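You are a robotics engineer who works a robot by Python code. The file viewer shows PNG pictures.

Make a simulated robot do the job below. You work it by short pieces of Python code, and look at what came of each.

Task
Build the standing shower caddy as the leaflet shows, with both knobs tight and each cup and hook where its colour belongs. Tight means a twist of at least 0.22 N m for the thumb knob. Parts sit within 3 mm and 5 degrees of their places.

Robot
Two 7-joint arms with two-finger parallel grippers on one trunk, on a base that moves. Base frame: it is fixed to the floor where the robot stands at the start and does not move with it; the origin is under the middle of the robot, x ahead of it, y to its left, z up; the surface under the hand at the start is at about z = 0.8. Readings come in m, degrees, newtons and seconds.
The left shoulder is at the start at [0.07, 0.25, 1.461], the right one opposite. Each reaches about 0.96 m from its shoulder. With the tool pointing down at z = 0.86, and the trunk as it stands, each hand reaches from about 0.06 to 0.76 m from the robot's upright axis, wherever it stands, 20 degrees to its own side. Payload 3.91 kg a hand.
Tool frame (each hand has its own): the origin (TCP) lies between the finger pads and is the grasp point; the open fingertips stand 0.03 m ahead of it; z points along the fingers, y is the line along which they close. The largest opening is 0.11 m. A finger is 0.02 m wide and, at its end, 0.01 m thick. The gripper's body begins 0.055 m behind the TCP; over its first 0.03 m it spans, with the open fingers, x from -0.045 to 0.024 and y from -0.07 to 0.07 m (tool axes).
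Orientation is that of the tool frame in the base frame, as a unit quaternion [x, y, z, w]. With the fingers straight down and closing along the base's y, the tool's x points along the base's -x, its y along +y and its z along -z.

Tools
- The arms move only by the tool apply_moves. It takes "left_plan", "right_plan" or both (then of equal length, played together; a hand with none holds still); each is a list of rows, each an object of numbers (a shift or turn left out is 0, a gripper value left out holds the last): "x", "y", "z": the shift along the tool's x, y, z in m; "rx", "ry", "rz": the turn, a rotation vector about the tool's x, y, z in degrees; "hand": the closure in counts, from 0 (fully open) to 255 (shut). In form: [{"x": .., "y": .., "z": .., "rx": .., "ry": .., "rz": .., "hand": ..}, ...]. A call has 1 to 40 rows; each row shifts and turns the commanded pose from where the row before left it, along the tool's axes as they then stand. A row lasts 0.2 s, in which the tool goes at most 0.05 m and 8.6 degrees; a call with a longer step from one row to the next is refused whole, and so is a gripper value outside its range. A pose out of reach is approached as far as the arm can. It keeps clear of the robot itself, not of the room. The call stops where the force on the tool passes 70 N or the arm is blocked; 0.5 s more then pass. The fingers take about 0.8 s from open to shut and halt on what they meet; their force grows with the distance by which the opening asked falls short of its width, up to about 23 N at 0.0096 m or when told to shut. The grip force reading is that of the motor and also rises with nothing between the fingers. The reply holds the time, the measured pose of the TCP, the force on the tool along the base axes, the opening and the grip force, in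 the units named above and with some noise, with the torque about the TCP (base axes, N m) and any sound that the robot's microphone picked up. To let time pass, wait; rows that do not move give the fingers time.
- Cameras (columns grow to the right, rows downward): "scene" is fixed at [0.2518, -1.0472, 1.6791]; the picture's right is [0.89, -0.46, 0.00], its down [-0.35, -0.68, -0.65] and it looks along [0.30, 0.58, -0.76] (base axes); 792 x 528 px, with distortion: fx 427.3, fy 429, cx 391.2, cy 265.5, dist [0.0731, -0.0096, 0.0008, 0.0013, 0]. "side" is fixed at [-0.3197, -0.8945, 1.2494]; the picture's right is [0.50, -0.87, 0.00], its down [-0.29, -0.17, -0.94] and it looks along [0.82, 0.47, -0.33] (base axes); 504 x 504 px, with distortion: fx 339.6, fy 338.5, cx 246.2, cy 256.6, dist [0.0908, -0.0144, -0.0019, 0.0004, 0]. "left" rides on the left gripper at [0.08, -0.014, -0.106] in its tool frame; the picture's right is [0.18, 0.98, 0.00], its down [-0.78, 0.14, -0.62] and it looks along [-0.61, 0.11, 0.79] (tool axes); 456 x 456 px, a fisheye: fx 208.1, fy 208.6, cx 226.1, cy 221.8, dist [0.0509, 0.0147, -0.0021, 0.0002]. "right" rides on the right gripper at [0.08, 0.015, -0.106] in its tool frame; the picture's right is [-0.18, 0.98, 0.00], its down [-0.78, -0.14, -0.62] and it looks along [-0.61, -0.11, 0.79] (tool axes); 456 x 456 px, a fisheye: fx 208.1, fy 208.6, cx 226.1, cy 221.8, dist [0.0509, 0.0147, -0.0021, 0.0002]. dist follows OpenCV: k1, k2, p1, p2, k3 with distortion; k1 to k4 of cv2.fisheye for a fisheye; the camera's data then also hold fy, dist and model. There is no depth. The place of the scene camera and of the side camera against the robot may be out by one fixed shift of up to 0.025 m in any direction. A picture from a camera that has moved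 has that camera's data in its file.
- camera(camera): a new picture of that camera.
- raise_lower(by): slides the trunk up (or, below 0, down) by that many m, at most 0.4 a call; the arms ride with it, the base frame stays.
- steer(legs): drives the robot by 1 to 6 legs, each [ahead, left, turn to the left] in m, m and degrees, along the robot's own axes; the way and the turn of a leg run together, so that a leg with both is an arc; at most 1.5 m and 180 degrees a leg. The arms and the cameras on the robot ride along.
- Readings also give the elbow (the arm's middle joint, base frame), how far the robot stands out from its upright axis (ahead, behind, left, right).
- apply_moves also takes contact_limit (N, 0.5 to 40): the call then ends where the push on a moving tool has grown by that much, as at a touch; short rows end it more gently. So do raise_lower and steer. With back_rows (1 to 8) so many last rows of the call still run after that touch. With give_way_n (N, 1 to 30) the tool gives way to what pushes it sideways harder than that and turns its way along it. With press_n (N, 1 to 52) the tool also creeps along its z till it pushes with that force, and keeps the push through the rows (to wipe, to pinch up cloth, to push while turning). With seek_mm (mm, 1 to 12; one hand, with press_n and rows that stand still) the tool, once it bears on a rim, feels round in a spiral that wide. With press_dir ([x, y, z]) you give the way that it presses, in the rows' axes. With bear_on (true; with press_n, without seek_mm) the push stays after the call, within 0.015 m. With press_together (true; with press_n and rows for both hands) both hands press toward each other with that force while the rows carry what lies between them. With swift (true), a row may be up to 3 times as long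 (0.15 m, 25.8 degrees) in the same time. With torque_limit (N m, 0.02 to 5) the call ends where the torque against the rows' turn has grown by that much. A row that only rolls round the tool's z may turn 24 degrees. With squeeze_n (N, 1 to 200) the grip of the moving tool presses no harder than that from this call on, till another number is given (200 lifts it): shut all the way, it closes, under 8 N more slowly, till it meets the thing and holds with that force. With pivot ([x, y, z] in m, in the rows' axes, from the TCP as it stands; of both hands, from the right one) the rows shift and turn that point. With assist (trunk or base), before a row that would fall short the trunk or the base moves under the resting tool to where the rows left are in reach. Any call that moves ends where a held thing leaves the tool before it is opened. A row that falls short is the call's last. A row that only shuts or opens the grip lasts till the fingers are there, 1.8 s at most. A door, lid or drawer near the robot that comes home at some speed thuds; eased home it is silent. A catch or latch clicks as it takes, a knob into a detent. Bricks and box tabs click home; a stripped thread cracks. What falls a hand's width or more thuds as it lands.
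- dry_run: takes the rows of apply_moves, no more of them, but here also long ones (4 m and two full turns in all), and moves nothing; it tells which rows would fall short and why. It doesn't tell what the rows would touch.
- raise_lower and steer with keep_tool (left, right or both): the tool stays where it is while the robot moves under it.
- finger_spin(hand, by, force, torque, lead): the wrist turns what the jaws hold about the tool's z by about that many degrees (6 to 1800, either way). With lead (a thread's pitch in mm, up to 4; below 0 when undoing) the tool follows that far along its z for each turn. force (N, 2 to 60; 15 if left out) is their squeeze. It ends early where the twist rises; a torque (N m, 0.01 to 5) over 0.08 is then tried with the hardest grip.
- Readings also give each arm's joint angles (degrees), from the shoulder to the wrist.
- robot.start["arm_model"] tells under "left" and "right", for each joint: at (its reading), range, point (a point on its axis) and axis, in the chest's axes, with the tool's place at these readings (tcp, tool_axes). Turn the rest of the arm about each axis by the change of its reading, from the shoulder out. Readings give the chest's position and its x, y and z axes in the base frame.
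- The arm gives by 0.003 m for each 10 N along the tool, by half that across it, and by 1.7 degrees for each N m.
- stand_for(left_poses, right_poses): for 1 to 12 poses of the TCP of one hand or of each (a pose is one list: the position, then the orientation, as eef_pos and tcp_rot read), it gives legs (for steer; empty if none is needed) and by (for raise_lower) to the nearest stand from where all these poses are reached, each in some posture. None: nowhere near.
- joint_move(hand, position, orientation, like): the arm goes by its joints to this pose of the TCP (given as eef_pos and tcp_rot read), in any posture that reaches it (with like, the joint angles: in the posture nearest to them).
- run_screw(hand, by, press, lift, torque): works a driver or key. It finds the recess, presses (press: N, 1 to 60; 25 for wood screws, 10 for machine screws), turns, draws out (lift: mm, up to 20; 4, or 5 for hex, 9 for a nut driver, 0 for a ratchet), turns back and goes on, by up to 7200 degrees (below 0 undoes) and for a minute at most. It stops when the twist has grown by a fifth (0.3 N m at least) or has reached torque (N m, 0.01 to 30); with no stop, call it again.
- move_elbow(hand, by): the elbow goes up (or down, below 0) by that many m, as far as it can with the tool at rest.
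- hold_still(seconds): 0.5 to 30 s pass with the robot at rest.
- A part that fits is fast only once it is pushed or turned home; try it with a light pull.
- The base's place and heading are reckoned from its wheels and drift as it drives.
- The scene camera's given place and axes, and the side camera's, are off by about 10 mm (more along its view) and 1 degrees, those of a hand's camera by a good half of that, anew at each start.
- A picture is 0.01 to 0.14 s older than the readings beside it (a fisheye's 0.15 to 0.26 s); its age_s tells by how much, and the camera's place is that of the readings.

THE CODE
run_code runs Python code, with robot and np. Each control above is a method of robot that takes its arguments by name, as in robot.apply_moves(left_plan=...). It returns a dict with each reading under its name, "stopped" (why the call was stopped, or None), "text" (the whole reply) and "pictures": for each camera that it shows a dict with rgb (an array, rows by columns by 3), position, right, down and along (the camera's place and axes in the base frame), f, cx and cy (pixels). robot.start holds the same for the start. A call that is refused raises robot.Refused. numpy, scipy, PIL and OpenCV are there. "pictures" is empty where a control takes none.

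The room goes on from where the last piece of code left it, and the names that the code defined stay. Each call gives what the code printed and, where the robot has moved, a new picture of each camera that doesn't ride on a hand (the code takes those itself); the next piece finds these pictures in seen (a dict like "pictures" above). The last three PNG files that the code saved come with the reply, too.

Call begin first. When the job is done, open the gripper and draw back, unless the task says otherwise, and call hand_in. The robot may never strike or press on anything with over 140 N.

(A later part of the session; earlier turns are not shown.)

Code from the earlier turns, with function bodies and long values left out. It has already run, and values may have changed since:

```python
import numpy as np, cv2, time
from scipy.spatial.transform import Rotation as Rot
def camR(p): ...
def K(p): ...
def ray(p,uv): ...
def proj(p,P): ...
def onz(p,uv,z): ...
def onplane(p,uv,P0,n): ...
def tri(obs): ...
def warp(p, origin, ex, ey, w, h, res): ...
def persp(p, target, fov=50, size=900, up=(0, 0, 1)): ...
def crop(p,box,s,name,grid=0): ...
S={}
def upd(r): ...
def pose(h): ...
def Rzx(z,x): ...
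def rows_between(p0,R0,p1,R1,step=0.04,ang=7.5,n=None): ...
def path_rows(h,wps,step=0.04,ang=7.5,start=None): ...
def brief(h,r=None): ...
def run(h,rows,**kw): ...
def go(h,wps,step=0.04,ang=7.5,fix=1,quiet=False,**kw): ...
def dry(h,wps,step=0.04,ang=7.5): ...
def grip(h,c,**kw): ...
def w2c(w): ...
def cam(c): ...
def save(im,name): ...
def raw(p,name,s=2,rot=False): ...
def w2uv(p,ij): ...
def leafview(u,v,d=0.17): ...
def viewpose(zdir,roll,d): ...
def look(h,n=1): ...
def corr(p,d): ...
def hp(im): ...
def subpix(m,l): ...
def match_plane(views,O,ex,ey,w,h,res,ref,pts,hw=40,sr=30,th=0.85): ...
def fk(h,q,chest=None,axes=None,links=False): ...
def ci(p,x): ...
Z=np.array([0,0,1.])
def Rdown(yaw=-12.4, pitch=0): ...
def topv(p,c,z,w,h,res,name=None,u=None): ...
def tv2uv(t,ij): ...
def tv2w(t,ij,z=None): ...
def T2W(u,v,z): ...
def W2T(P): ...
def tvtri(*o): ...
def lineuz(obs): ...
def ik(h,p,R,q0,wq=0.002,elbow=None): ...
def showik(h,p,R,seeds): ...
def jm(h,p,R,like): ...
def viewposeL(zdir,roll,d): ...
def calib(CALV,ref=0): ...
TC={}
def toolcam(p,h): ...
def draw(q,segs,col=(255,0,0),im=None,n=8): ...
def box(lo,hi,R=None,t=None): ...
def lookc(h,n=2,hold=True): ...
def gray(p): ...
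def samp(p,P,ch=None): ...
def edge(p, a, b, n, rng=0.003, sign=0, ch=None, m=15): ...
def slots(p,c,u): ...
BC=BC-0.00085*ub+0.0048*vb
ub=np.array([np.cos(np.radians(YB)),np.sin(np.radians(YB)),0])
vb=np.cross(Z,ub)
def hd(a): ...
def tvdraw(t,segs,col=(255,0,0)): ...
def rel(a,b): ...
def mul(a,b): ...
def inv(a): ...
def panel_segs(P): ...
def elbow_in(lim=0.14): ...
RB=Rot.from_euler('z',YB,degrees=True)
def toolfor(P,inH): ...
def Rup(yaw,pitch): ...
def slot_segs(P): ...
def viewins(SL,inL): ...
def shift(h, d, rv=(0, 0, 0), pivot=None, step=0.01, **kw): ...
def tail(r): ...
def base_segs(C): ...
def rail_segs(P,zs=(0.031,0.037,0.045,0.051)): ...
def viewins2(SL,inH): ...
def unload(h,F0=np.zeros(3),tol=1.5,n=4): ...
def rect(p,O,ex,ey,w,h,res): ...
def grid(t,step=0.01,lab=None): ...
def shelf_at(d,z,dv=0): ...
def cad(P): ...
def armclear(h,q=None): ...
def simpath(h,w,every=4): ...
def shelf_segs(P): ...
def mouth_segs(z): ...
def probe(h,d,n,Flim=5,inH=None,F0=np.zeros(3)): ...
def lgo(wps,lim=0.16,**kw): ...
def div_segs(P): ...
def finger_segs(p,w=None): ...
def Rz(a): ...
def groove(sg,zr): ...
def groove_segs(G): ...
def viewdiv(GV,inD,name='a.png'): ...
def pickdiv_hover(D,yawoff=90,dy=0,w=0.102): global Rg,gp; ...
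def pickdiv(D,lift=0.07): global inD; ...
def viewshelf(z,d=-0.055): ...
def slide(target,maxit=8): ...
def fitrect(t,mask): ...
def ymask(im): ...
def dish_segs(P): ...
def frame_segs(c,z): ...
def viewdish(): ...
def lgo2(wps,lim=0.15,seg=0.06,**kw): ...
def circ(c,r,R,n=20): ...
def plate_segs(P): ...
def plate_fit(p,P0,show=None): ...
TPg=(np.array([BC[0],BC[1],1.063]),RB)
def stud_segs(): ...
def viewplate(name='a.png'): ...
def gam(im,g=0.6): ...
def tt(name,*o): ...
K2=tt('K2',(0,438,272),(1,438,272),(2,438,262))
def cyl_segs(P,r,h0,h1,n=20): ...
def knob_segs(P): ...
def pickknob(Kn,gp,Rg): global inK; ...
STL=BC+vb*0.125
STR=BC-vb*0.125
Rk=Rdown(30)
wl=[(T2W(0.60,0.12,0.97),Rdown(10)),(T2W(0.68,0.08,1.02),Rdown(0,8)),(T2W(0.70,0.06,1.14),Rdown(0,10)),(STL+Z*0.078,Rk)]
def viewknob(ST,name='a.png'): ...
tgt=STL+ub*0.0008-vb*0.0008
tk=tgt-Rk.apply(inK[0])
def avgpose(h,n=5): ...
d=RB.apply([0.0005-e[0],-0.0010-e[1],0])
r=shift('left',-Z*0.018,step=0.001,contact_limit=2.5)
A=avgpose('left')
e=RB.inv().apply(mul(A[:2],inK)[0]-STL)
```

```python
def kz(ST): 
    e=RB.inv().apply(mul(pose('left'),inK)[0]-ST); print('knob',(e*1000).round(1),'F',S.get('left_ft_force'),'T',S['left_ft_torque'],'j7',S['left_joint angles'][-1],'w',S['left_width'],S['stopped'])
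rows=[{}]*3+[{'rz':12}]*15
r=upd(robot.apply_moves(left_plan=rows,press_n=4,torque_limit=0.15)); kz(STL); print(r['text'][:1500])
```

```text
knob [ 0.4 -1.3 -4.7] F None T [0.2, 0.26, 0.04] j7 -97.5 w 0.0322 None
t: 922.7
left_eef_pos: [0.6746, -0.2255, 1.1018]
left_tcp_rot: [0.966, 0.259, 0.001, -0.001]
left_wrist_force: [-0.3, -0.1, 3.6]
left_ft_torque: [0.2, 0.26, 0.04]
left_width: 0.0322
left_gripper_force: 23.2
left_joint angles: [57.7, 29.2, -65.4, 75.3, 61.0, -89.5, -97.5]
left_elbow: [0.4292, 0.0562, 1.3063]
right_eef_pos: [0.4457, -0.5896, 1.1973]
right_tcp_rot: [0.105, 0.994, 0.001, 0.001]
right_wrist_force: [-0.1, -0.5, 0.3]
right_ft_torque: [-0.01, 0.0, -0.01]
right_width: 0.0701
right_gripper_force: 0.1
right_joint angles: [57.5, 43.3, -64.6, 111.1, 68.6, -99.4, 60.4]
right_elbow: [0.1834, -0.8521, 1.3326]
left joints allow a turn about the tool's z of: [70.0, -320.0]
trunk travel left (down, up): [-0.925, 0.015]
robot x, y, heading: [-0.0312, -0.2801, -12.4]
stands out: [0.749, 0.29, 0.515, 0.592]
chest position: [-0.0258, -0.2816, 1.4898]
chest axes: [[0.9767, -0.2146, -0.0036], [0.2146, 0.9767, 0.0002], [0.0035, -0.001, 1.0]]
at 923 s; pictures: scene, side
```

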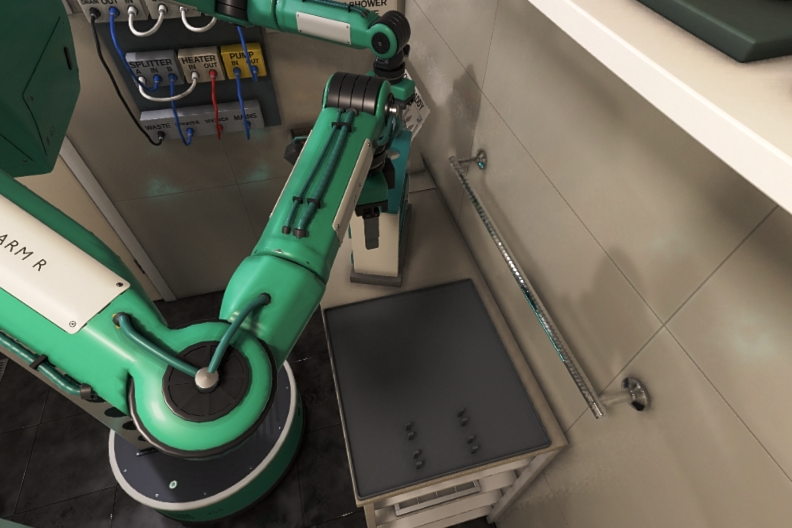

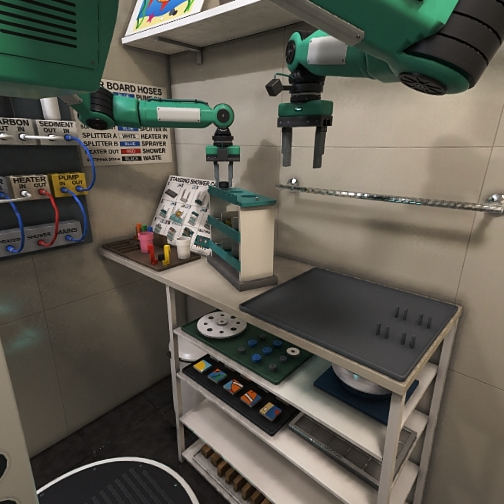

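```python
for i in range(3):
    shift('left',Z*0.0008); r=upd(robot.hold_still(seconds=0.5)); print(r['left_mean force'],S['left_ft_torque'],(mul(pose('left'),inK)[0][2]-STL[2])*1000)
    if r['left_mean force'][2]<-1.5: break
unload('left',tol=0.8)
grip('left',w2c(0.044)); brief('left')
p=lookc('left',4); c=STL-Z*0.005
q=persp(p,c+Z*0.009,30,800,up=-p['R'].apply([1,0,0])); a1=draw(q,knob_segs((c,RB)),im=gam(q['rgb'],0.7))
upd(robot.apply_moves(left_plan=[{'rz':-15}]*10))
p=lookc('left',4); q=persp(p,c+Z*0.009,30,800,up=-p['R'].apply([1,0,0])); a2=draw(q,knob_segs((c,RB)),im=gam(q['rgb'],0.7))
save(np.hstack([a1,a2]),'a.png'); kz(STL)
```

```text
[-0.95, 0.29, 2.03] [0.03, 0.03, -0.02] -4.695714724080258
[-0.88, 1.01, 2.65] [0.03, 0.03, -0.01] -4.695714724080258
[1.37, -1.41, 0.46] [-0.02, 0.02, 0.01] -5.295386217066822
force [ 0.3  -0.54  0.27]
left t 929.0 pos [ 0.6741 -0.2239  1.1012] z [ 0.001  0.002 -1.   ] x [0.868 0.497 0.002] F [-0.2, 0.1, 0.3] T [0.01, 0.0, 0.01] w 0.0444 gf 0.2 stopped None
knob [-0.8 -1.2 -5.6] F None T [0.02, -0.01, -0.01] j7 43.1 w 0.0444 None
at 933 s; pictures: scene, side, a.png
```

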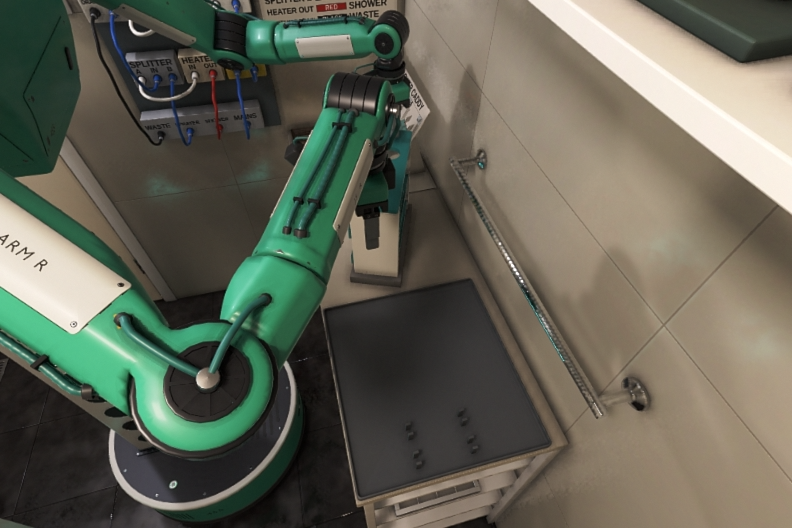

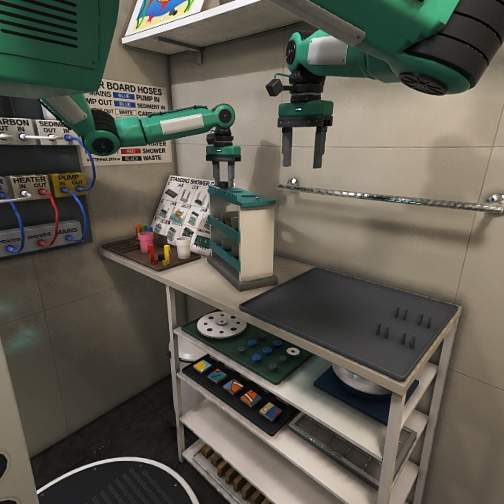

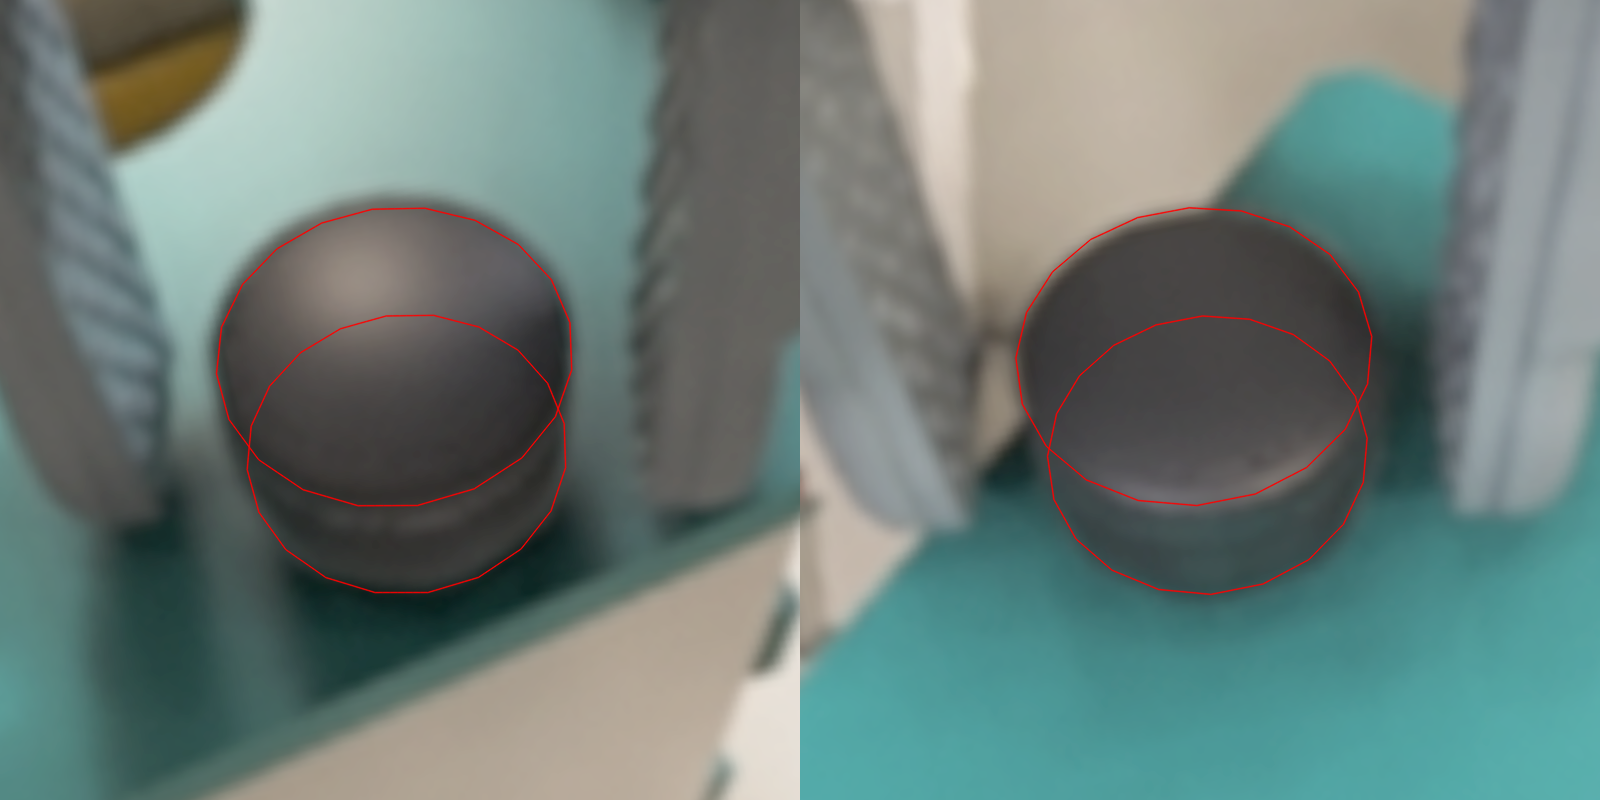

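```python
r=upd(robot.finger_spin(hand='left',by=720,force=15,torque=0.30,lead=1.25)); kz(STL); print(r['text'][:200],'...',r['text'][-700:])
def seeknob(ST,dz,name='a.png'):
    p=lookc('left',4); c=ST+Z*dz
    q=persp(p,c+Z*0.009,30,800,up=-p['R'].apply([1,0,0])); save(np.hstack([draw(q,knob_segs((c,RB)),im=gam(q['rgb'],0.7)),gam(q['rgb'],0.7)]),name)
seeknob(STL,-0.0075)
```

```text
knob [-0.5 -0.6 -7.8] F None T [0.01, 0.0, -0.01] j7 -129.7 w 0.0503 None
t: 970.5
left_eef_pos: [0.6745, -0.2238, 1.0987]
left_tcp_rot: [1.0, -0.004, -0.004, 0.005]
left_wrist_force: [0.1, 0.3, -0.4]
left_mean force: [0.35, -0.07, 0.07]
left_ft_torque: [0.01, 0.0, -0.01]
l ... .4, -91.2, -129.7]
left_elbow: [0.4235, 0.0573, 1.2914]
right_eef_pos: [0.4457, -0.5908, 1.1958]
right_tcp_rot: [0.105, 0.994, 0.001, 0.001]
right_wrist_force: [0.3, 0.8, -0.4]
right_mean force: [0.12, -0.28, -0.04]
right_ft_torque: [0.01, -0.02, 0.03]
right_width: 0.0701
right_gripper_force: 0.0
right_joint angles: [57.5, 43.3, -64.6, 111.1, 68.6, -99.4, 60.5]
right_elbow: [0.1834, -0.8521, 1.3326]
trunk travel left (down, up): [-0.925, 0.015]
robot x, y, heading: [-0.0312, -0.2801, -12.4]
stands out: [0.78, 0.29, 0.511, 0.592]
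chest position: [-0.0234, -0.2828, 1.4906]
chest axes: [[0.9767, -0.2146, -0.0041], [0.2146, 0.9767, 0.0002], [0.004, -0.0011, 1.0]]
fingers rolled: 720.0
strokes: 5
at 971 s; pictures: scene, side, a.png
```

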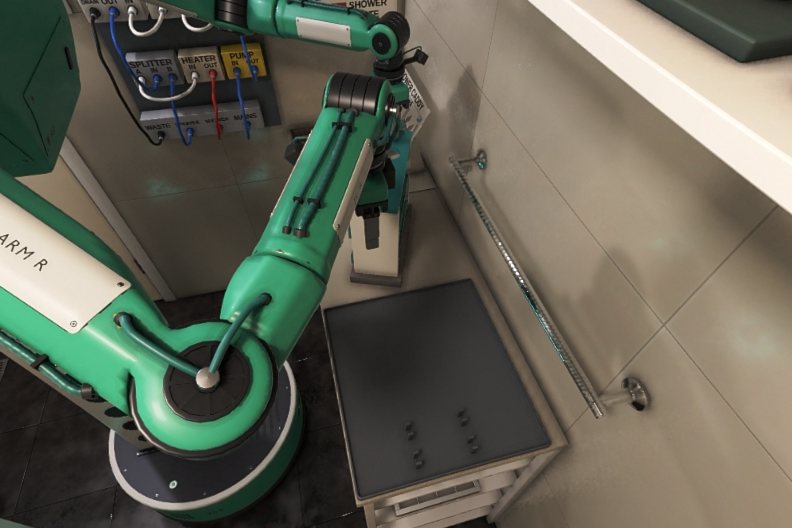

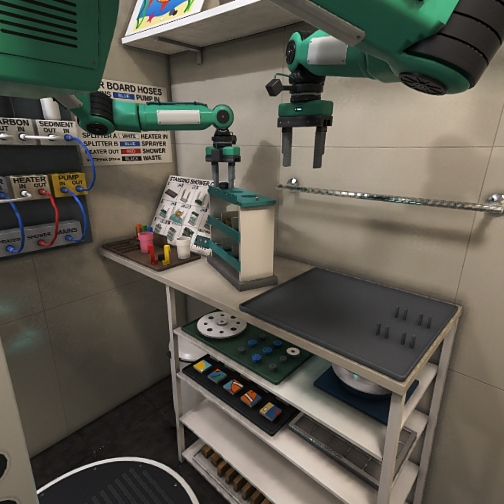

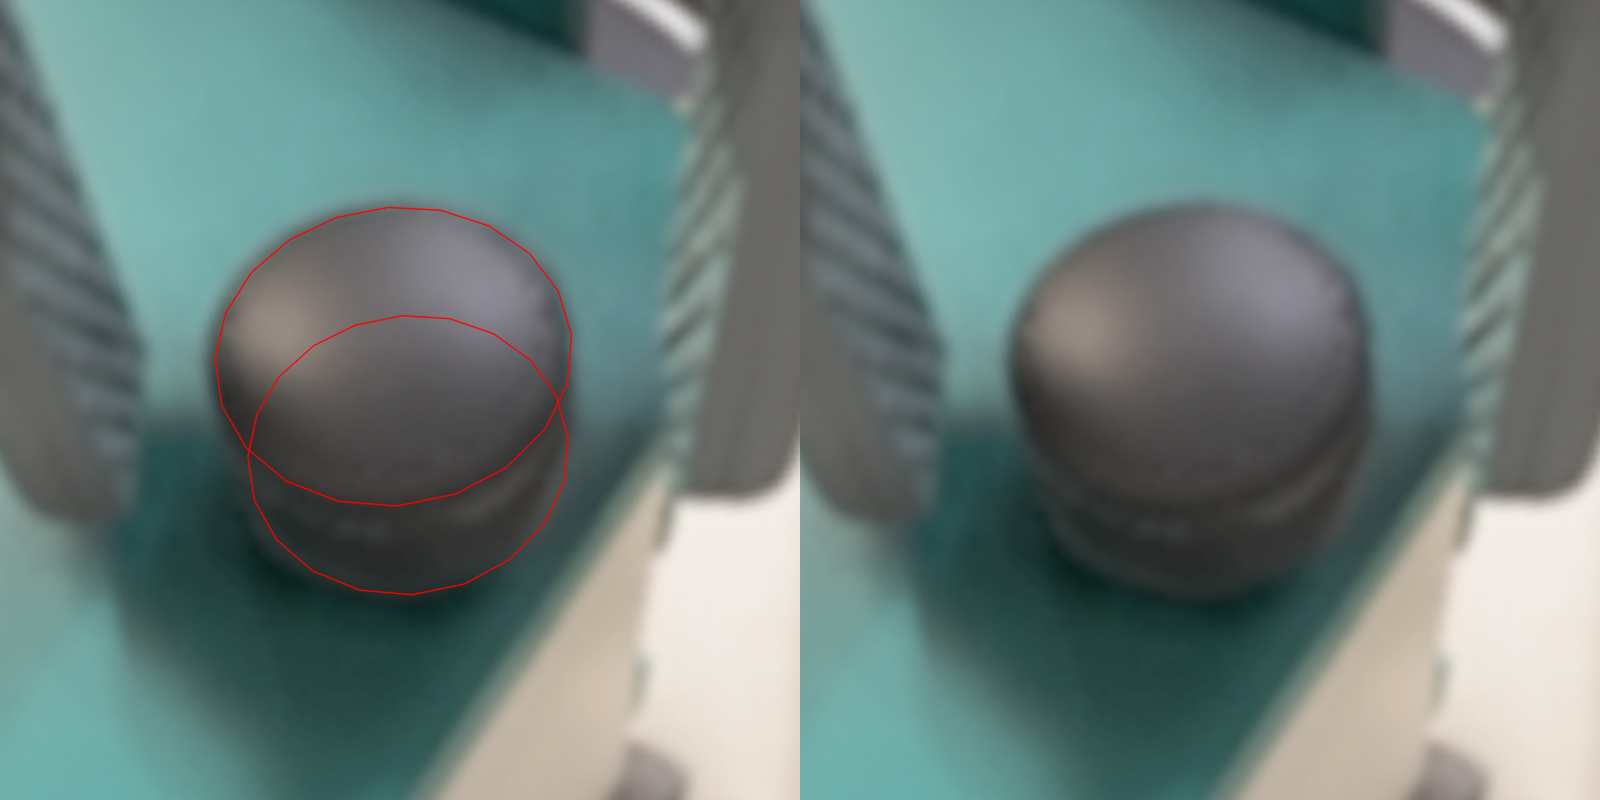

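```python
r=upd(robot.finger_spin(hand='left',by=1080,force=15,torque=0.30,lead=1.0)); kz(STL); print(r['text'][-300:])
seeknob(STL,-0.010)
```

```text
knob [-0.7 -0.6 -9.3] F None T [-0.01, 0.02, 0.0] j7 -3.3 w 0.0506 the twist at the wrist rose to the torque asked for
 heading: [-0.0312, -0.2801, -12.4]
stands out: [0.73, 0.29, 0.45, 0.592]
chest position: [-0.0235, -0.283, 1.4906]
chest axes: [[0.9767, -0.2146, -0.0041], [0.2146, 0.9767, 0.0004], [0.0039, -0.0013, 1.0]]
fingers rolled: 563.0
strokes: 6
stopped: the twist at the wrist rose to the torque asked for
at 1022 s; pictures: scene, side, a.png
```

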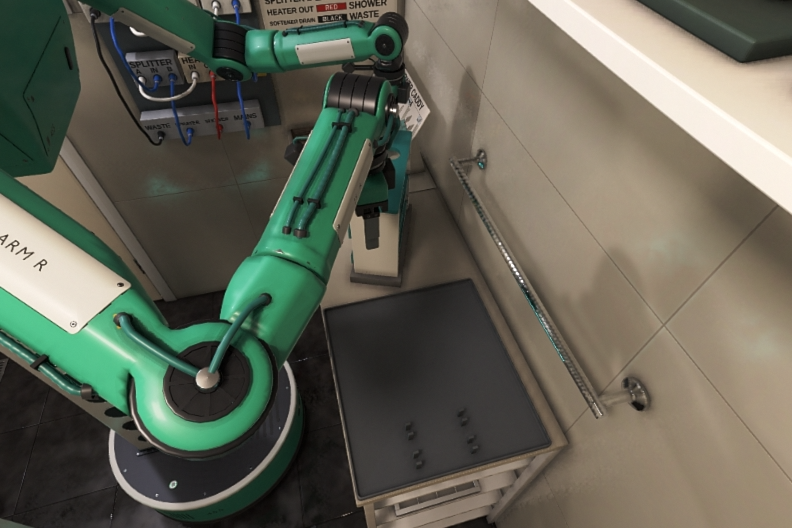

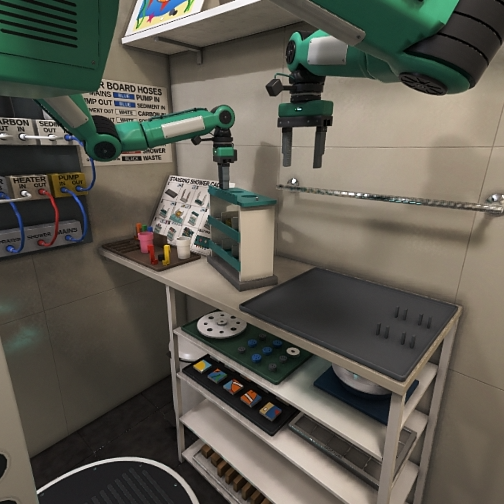

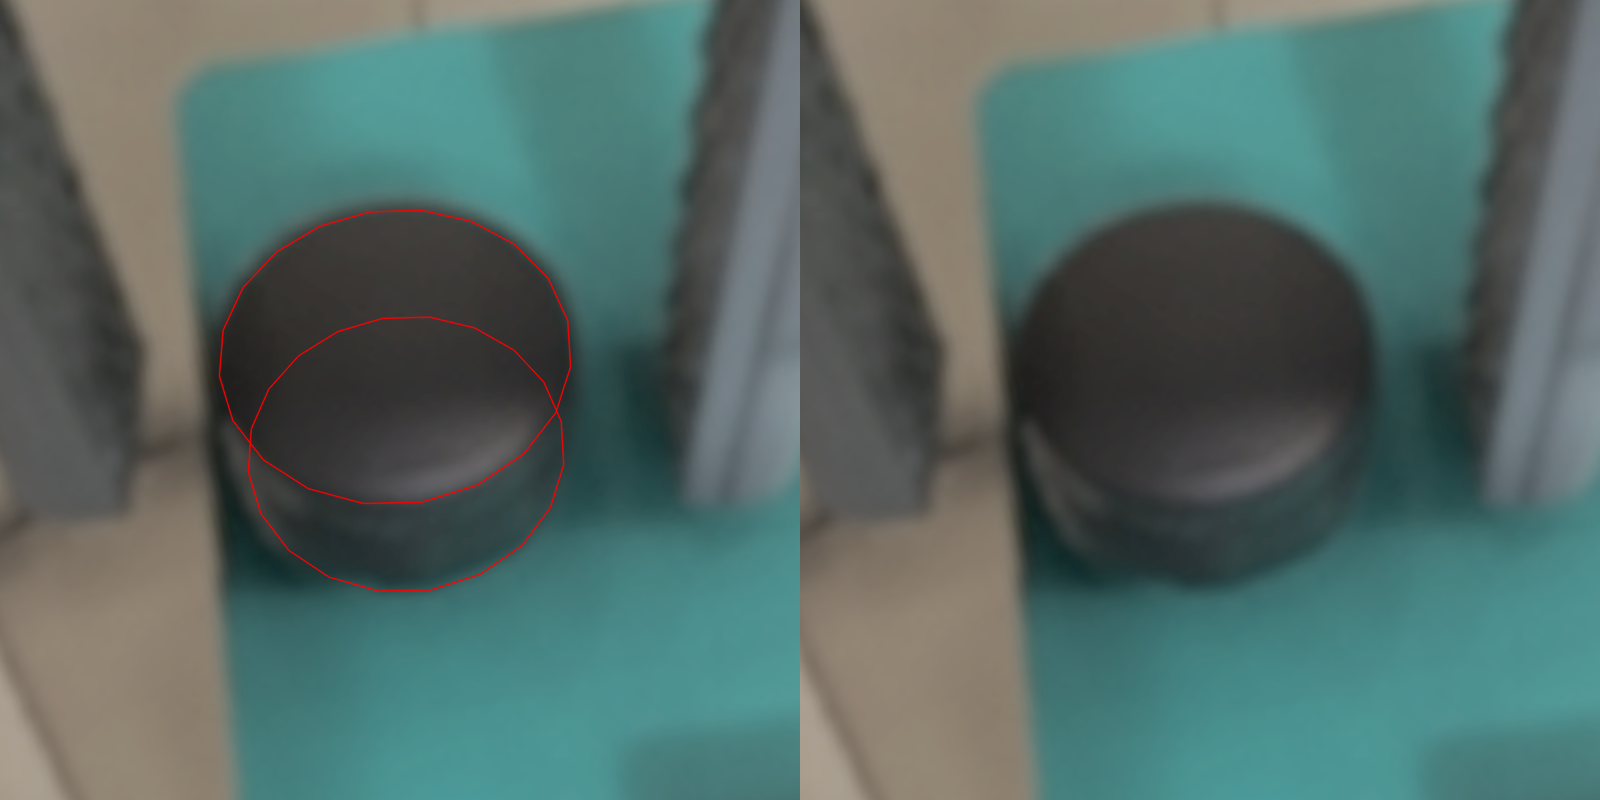

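```python
def tq(n=4):
    T=[]
    for i in range(n): r=upd(robot.hold_still(seconds=0.5)); T.append(r['left_ft_torque'])
    return np.mean(T,0),np.array(r['left_mean force'])
def twistcheck(Tmax=0.28,n=10,d=1.0):
    T0,_=tq(); grip('left',255,squeeze_n=200); T,F=tq(2); print('w',S['left_width'],T0.round(3),T.round(3),F)
    R0=pose('left')[1]
    for i in range(n):
        upd(robot.apply_moves(left_plan=[{'rz':d}])); T,F=tq(3); a=np.degrees((R0.inv()*pose('left')[1]).as_rotvec()[2])
        print(round(a,1),(T-T0).round(3),F)
        if T[2]-T0[2]>Tmax: break
    grip('left',w2c(0.05))
twistcheck()
```

```text
w 0.0324 [-0.01  -0.003 -0.003] [-0.025 -0.065 -0.005] [ 1.97 -0.51  0.08]
0.7 [ 0.007 -0.011  0.242] [-0.26  0.88  0.32]
1.5 [-0.03  -0.034  0.336] [ 2.28 -0.5  -0.08]
at 1031 s; pictures: scene, side
```

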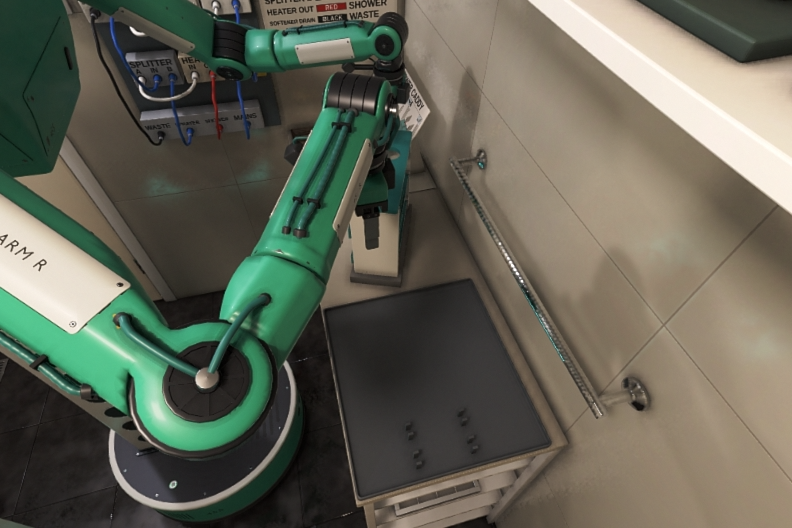

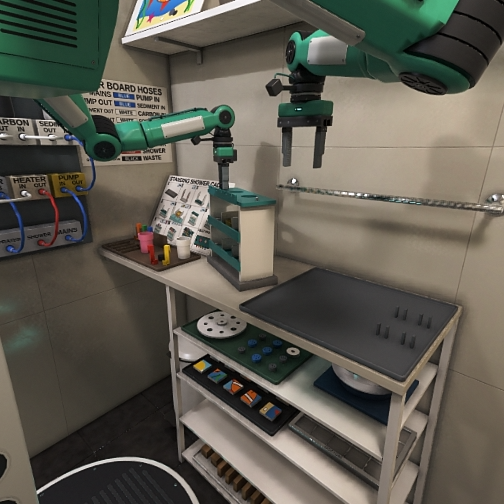

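```python
r=shift('left',Z*0.04,step=0.008,contact_limit=3)
Kn=(np.array([K2[0],K2[1],0.805]),Rz(0)); Rg=Rdown(-62.4); gp=Kn[0]+Z*0.034
wl=[(T2W(0.70,0.06,1.14),Rdown(-15,10)),(T2W(0.68,0.08,1.02),Rdown(-10,8)),(T2W(0.60,0.11,0.96),Rdown(-20)),(gp+Z*0.09,Rg)]
dry('left',wl); r=lgo2(wl,lim=0.15,seg=0.05)
grip('left',w2c(0.039))
go('left',[(gp+Z*0.068,Rg)],step=0.01,contact_limit=2)
p=lookc('left',4); q=persp(p,Kn[0]+Z*0.025,55,1000,up=-p['R'].apply([1,0,0]))
sw=[]
for sg in (1,-1):
    sw+=box([-0.01,0.0195*sg,0.0],[0.01,(0.0195+0.022)*sg,0.0],Rg,np.array([gp[0],gp[1],0.872]))
save(draw(q,sw,(0,0,255),draw(q,knob_segs(Kn),im=gam(q['rgb']))),'a.png')
```

```text
every row is in reach
elbow [0.323 0.156 1.218] -> [0.322 0.097 1.183]
elbow [0.191 0.153 1.144] -> [0.188 0.069 1.109]
L [0.5472 0.0911 0.929 ] [7.9, 16.7, -1.1, 86.5, 16.5, -94.0, -50.1] [0.173 0.086 1.111] None
left t 1048.1 pos [ 0.5535 -0.0263  0.9056] z [-0.001  0.005 -1.   ] x [-0.461  0.887  0.005] F [-0.5, -0.5, 0.2] T [0.01, -0.02, 0.0] w 0.0395 gf 0.0 stopped None
at 1049 s; pictures: scene, side, a.png
```

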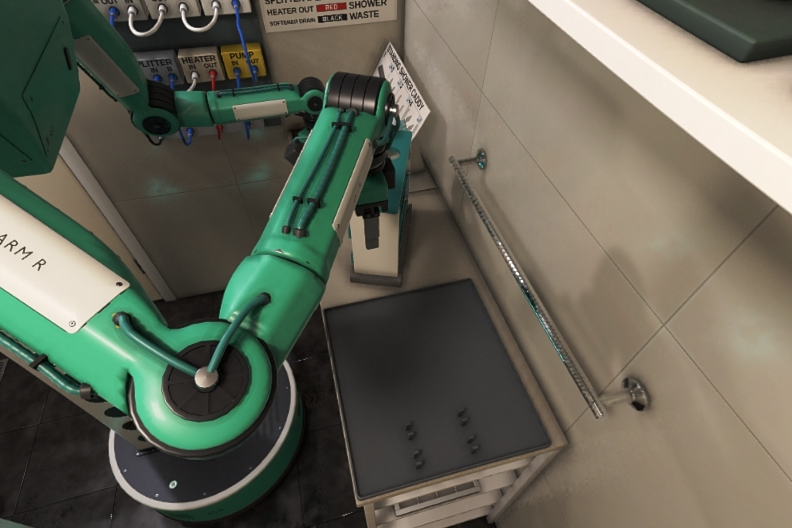

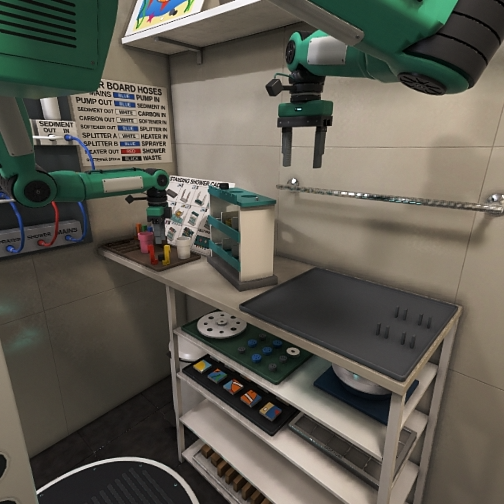

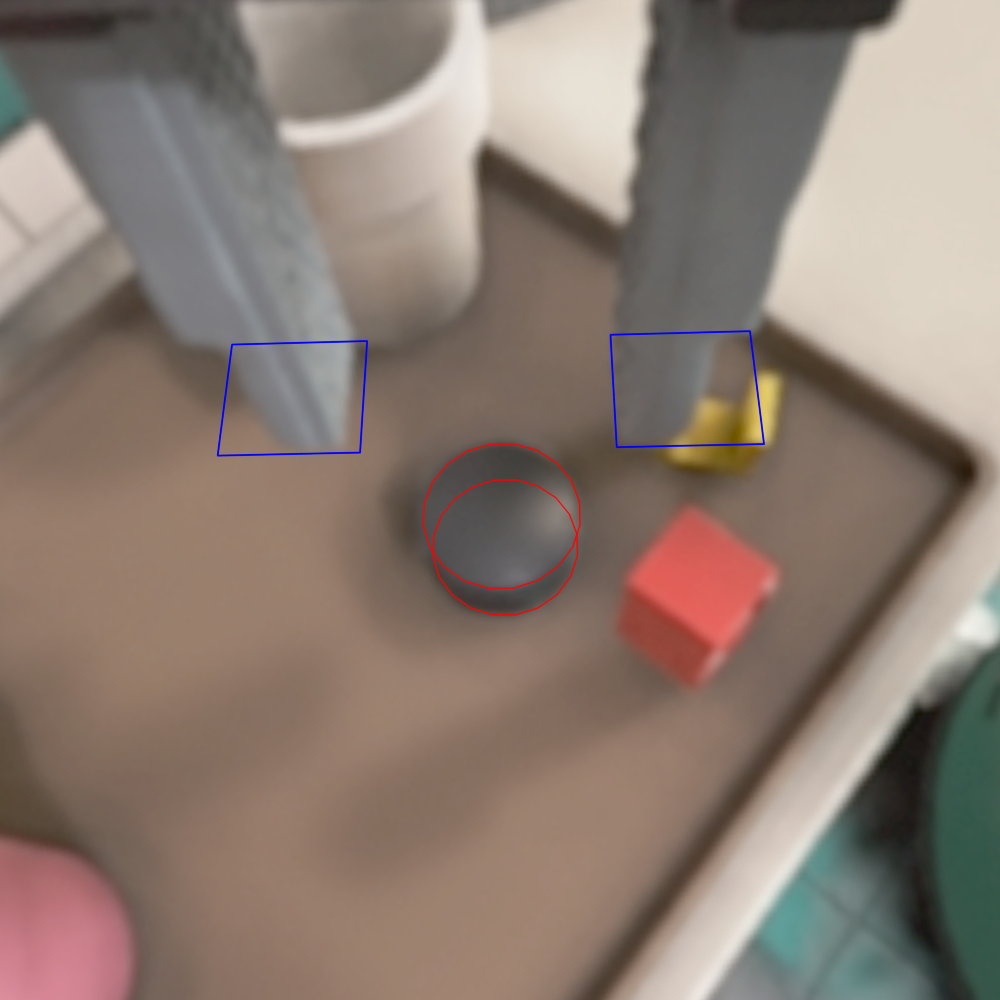

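```python
print(pickknob(Kn,gp,Rg))
p=lookc('left',3); save(gam(persp(p,Kn[0]+Z*0.03,70,700,up=-p['R'].apply([1,0,0]))['rgb']),'b.png')
```

```text
left t 1051.6 pos [ 0.5522 -0.0289  0.8603] z [-0.001 -0.002 -1.   ] x [-0.465  0.885 -0.001] F [-0.3, 1.0, -0.5] T [0.01, 0.0, -0.01] w 0.0395 gf 0.1 stopped None
left t 1054.3 pos [ 0.5549 -0.028   0.8384] z [-0.003 -0.001 -1.   ] x [-0.459  0.888  0.001] F [0.1, -0.1, -1.1] T [0.01, 0.01, -0.02] w 0.0395 gf 0.0 stopped None
left t 1054.8 pos [ 0.5545 -0.0296  0.8383] z [-0.     0.007 -1.   ] x [-0.459  0.888  0.007] F [-0.2, 1.3, 0.3] T [0.0, 0.0, 0.0] w 0.0332 gf 22.3 stopped None
[ 0.0007 -0.0018  0.0337]
left t 1059.4 pos [ 0.5551 -0.0272  0.9299] z [-0.     0.007 -1.   ] x [-0.459  0.888  0.007] F [0.9, -0.6, -0.1] T [0.01, 0.04, 0.01] w 0.0332 gf 23.0 stopped None
True
at 1060 s; pictures: scene, side, a.png, b.png
```

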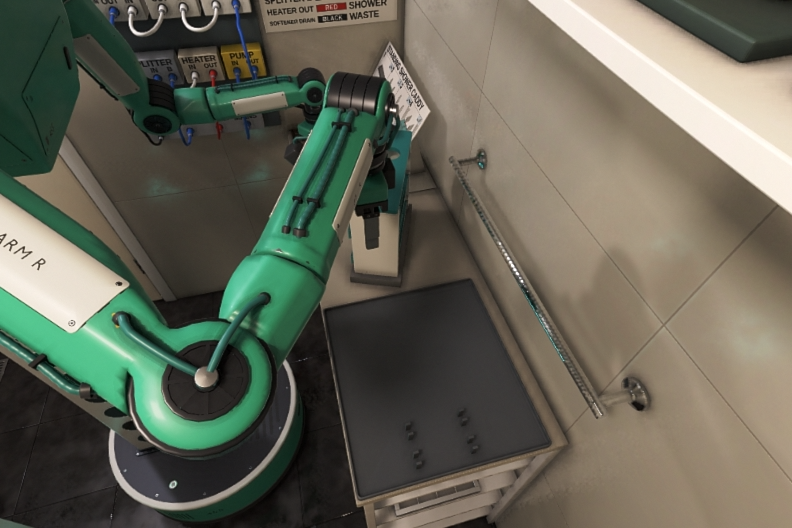

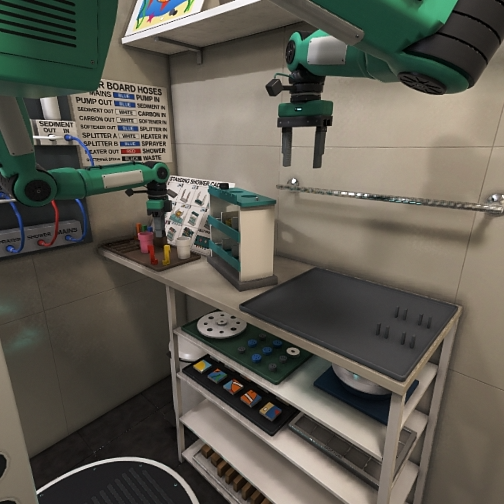

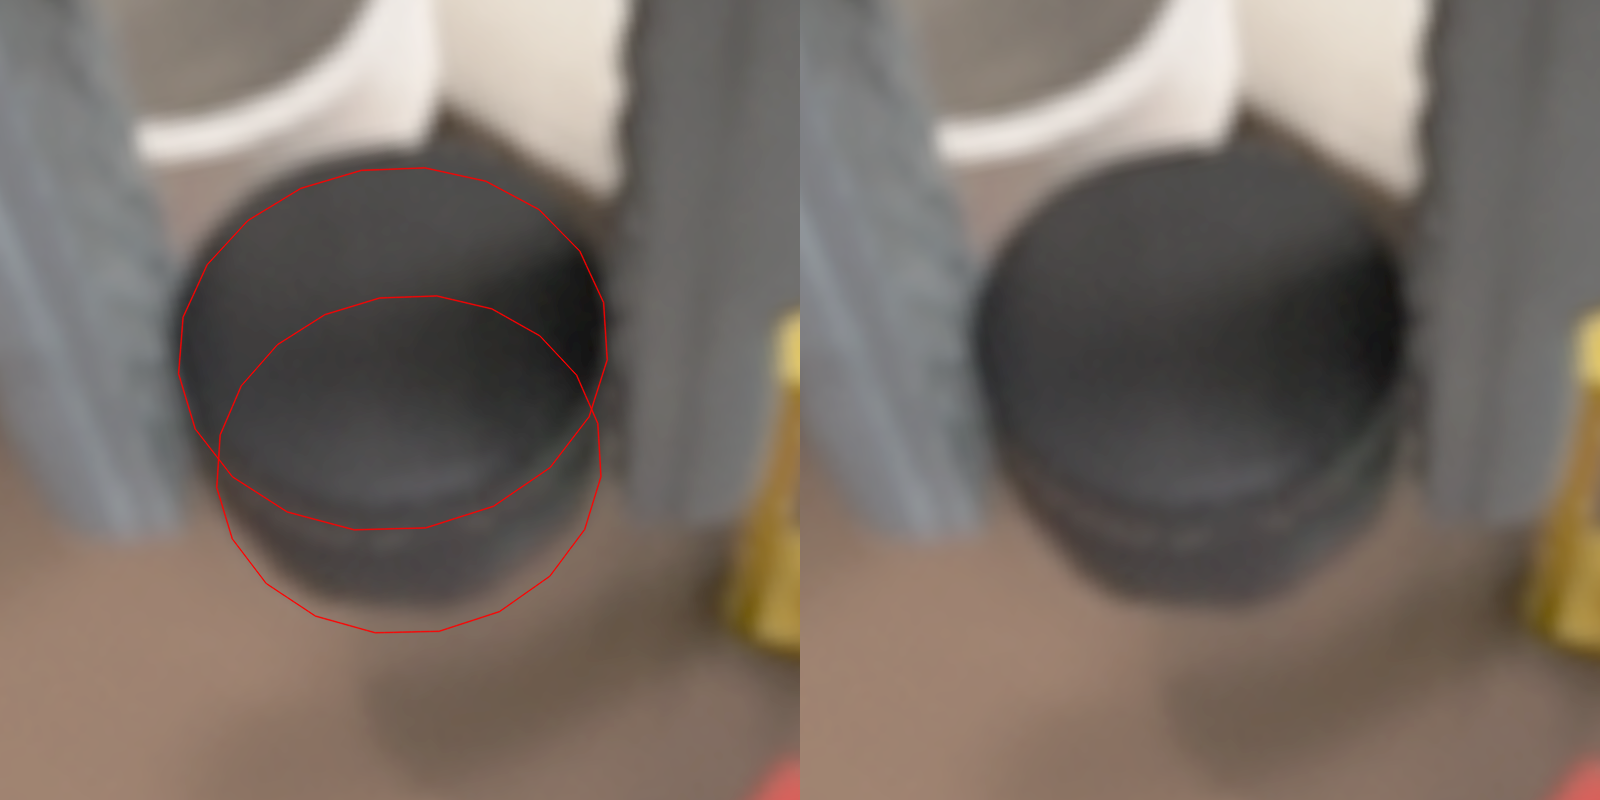

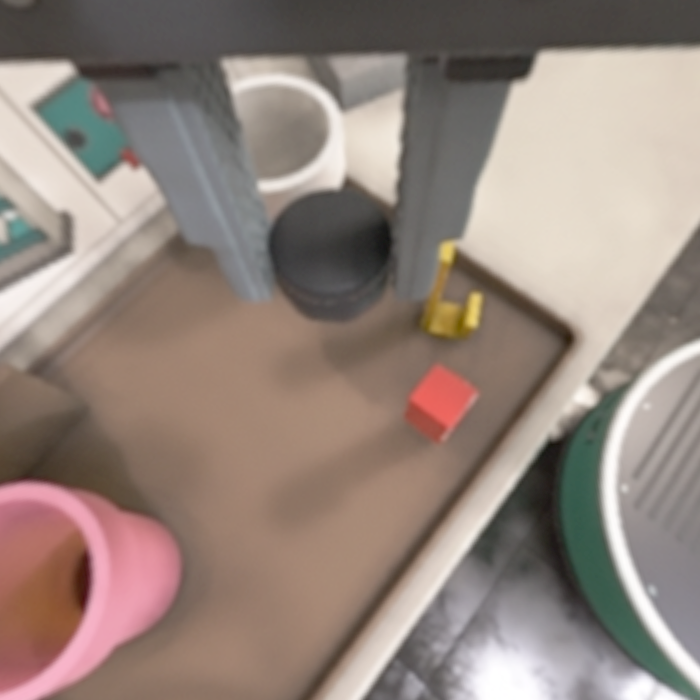

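```python
inK=(np.array([-0.0010,0,0.0337]),inK[1])
grip('right',w2c(0.105))
pr=BC-vb*0.33-ub*0.02; pr[2]=1.075; Rr=Rdown(45,50)
wr=[(T2W(0.53,-0.55,1.13),Rdown(15,25)),(pr,Rr)]
dry('right',wr); simpath('right',wr,5)
go('right',wr,fix=0); print(W2T(S['right_elbow']))
Rk=Rdown(30)
wl=[(T2W(0.60,0.11,0.97),Rdown(-15)),(T2W(0.68,0.08,1.02),Rdown(0,8)),(T2W(0.69,0.05,1.15),Rdown(0,10)),(T2W(0.64,-0.15,1.16),Rdown(15,5)),(STR+Z*0.080,Rk)]
dry('left',wl)
r=lgo2(wl,lim=0.15,seg=0.05)
go('left',[(STR+Z*0.080,Rk)],step=0.01)
p,q=viewknob(STR)
def sideview(name='b.png'):
    p=lookc('right',5); q=persp(p,STR-Z*0.003+vb*0.05,32,1000,up=Z)
    s=cyl_segs((STR,RB),0.003,-0.010,0)+knob_segs((STL-Z*0.01,RB))+plate_segs(TPg)
    save(np.vstack([draw(q,s,(255,255,0),gam(q['rgb'],0.7))[200:700],gam(q['rgb'],0.7)[200:700]]),name); return p
pr_=sideview()
```

```text
every row is in reach
[ 55.  47. -65. 114.  65. -93.  55.] 0.0 [[0.34, -0.81, 1.33], [0.54, -0.5, 1.37]] (0.296, 'Rstud')
[ 42.  65. -69. 122.  48. -54.  29.] 0.0 [[0.23, -0.88, 1.35], [0.45, -0.59, 1.29]] (0.324, 'Rstud')
[ 41.  64. -80. 114.  59. -18.  -6.] 0.0 [[0.23, -0.88, 1.35], [0.44, -0.61, 1.2]] (0.305, 'Rstud')
right t 1064.4 pos [ 0.4002 -0.5859  1.0743] z [ 0.544  0.541 -0.642] x [-0.454 -0.454 -0.767] F [0.0, -0.1, 0.5] T [-0.01, -0.03, 0.02] w 0.1055 gf 0.1 stopped None
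[ 0.2247 -0.8783  1.3401]
every row is in reach
L [ 0.6588 -0.0647  1.1562] [30.3, -13.0, 7.0, 94.3, -19.1, -115.5, 11.2] [ 0.313 -0.117  1.164] None
OFF by 0.24433170572118093 22.198682763352362
left t 1078.6 pos [ 0.6295 -0.2049  1.1562] z [ 0.123  0.02  -0.992] x [-0.98  -0.155 -0.124] F [0.8, 1.1, -0.4] T [0.0, 0.02, 0.0] w 0.0332 gf 23.0 stopped None
knob [-44.6 243.3  49.8] [ 0.1223  0.0198 -0.9923]
at 1080 s; pictures: scene, side, a.png, b.png
```

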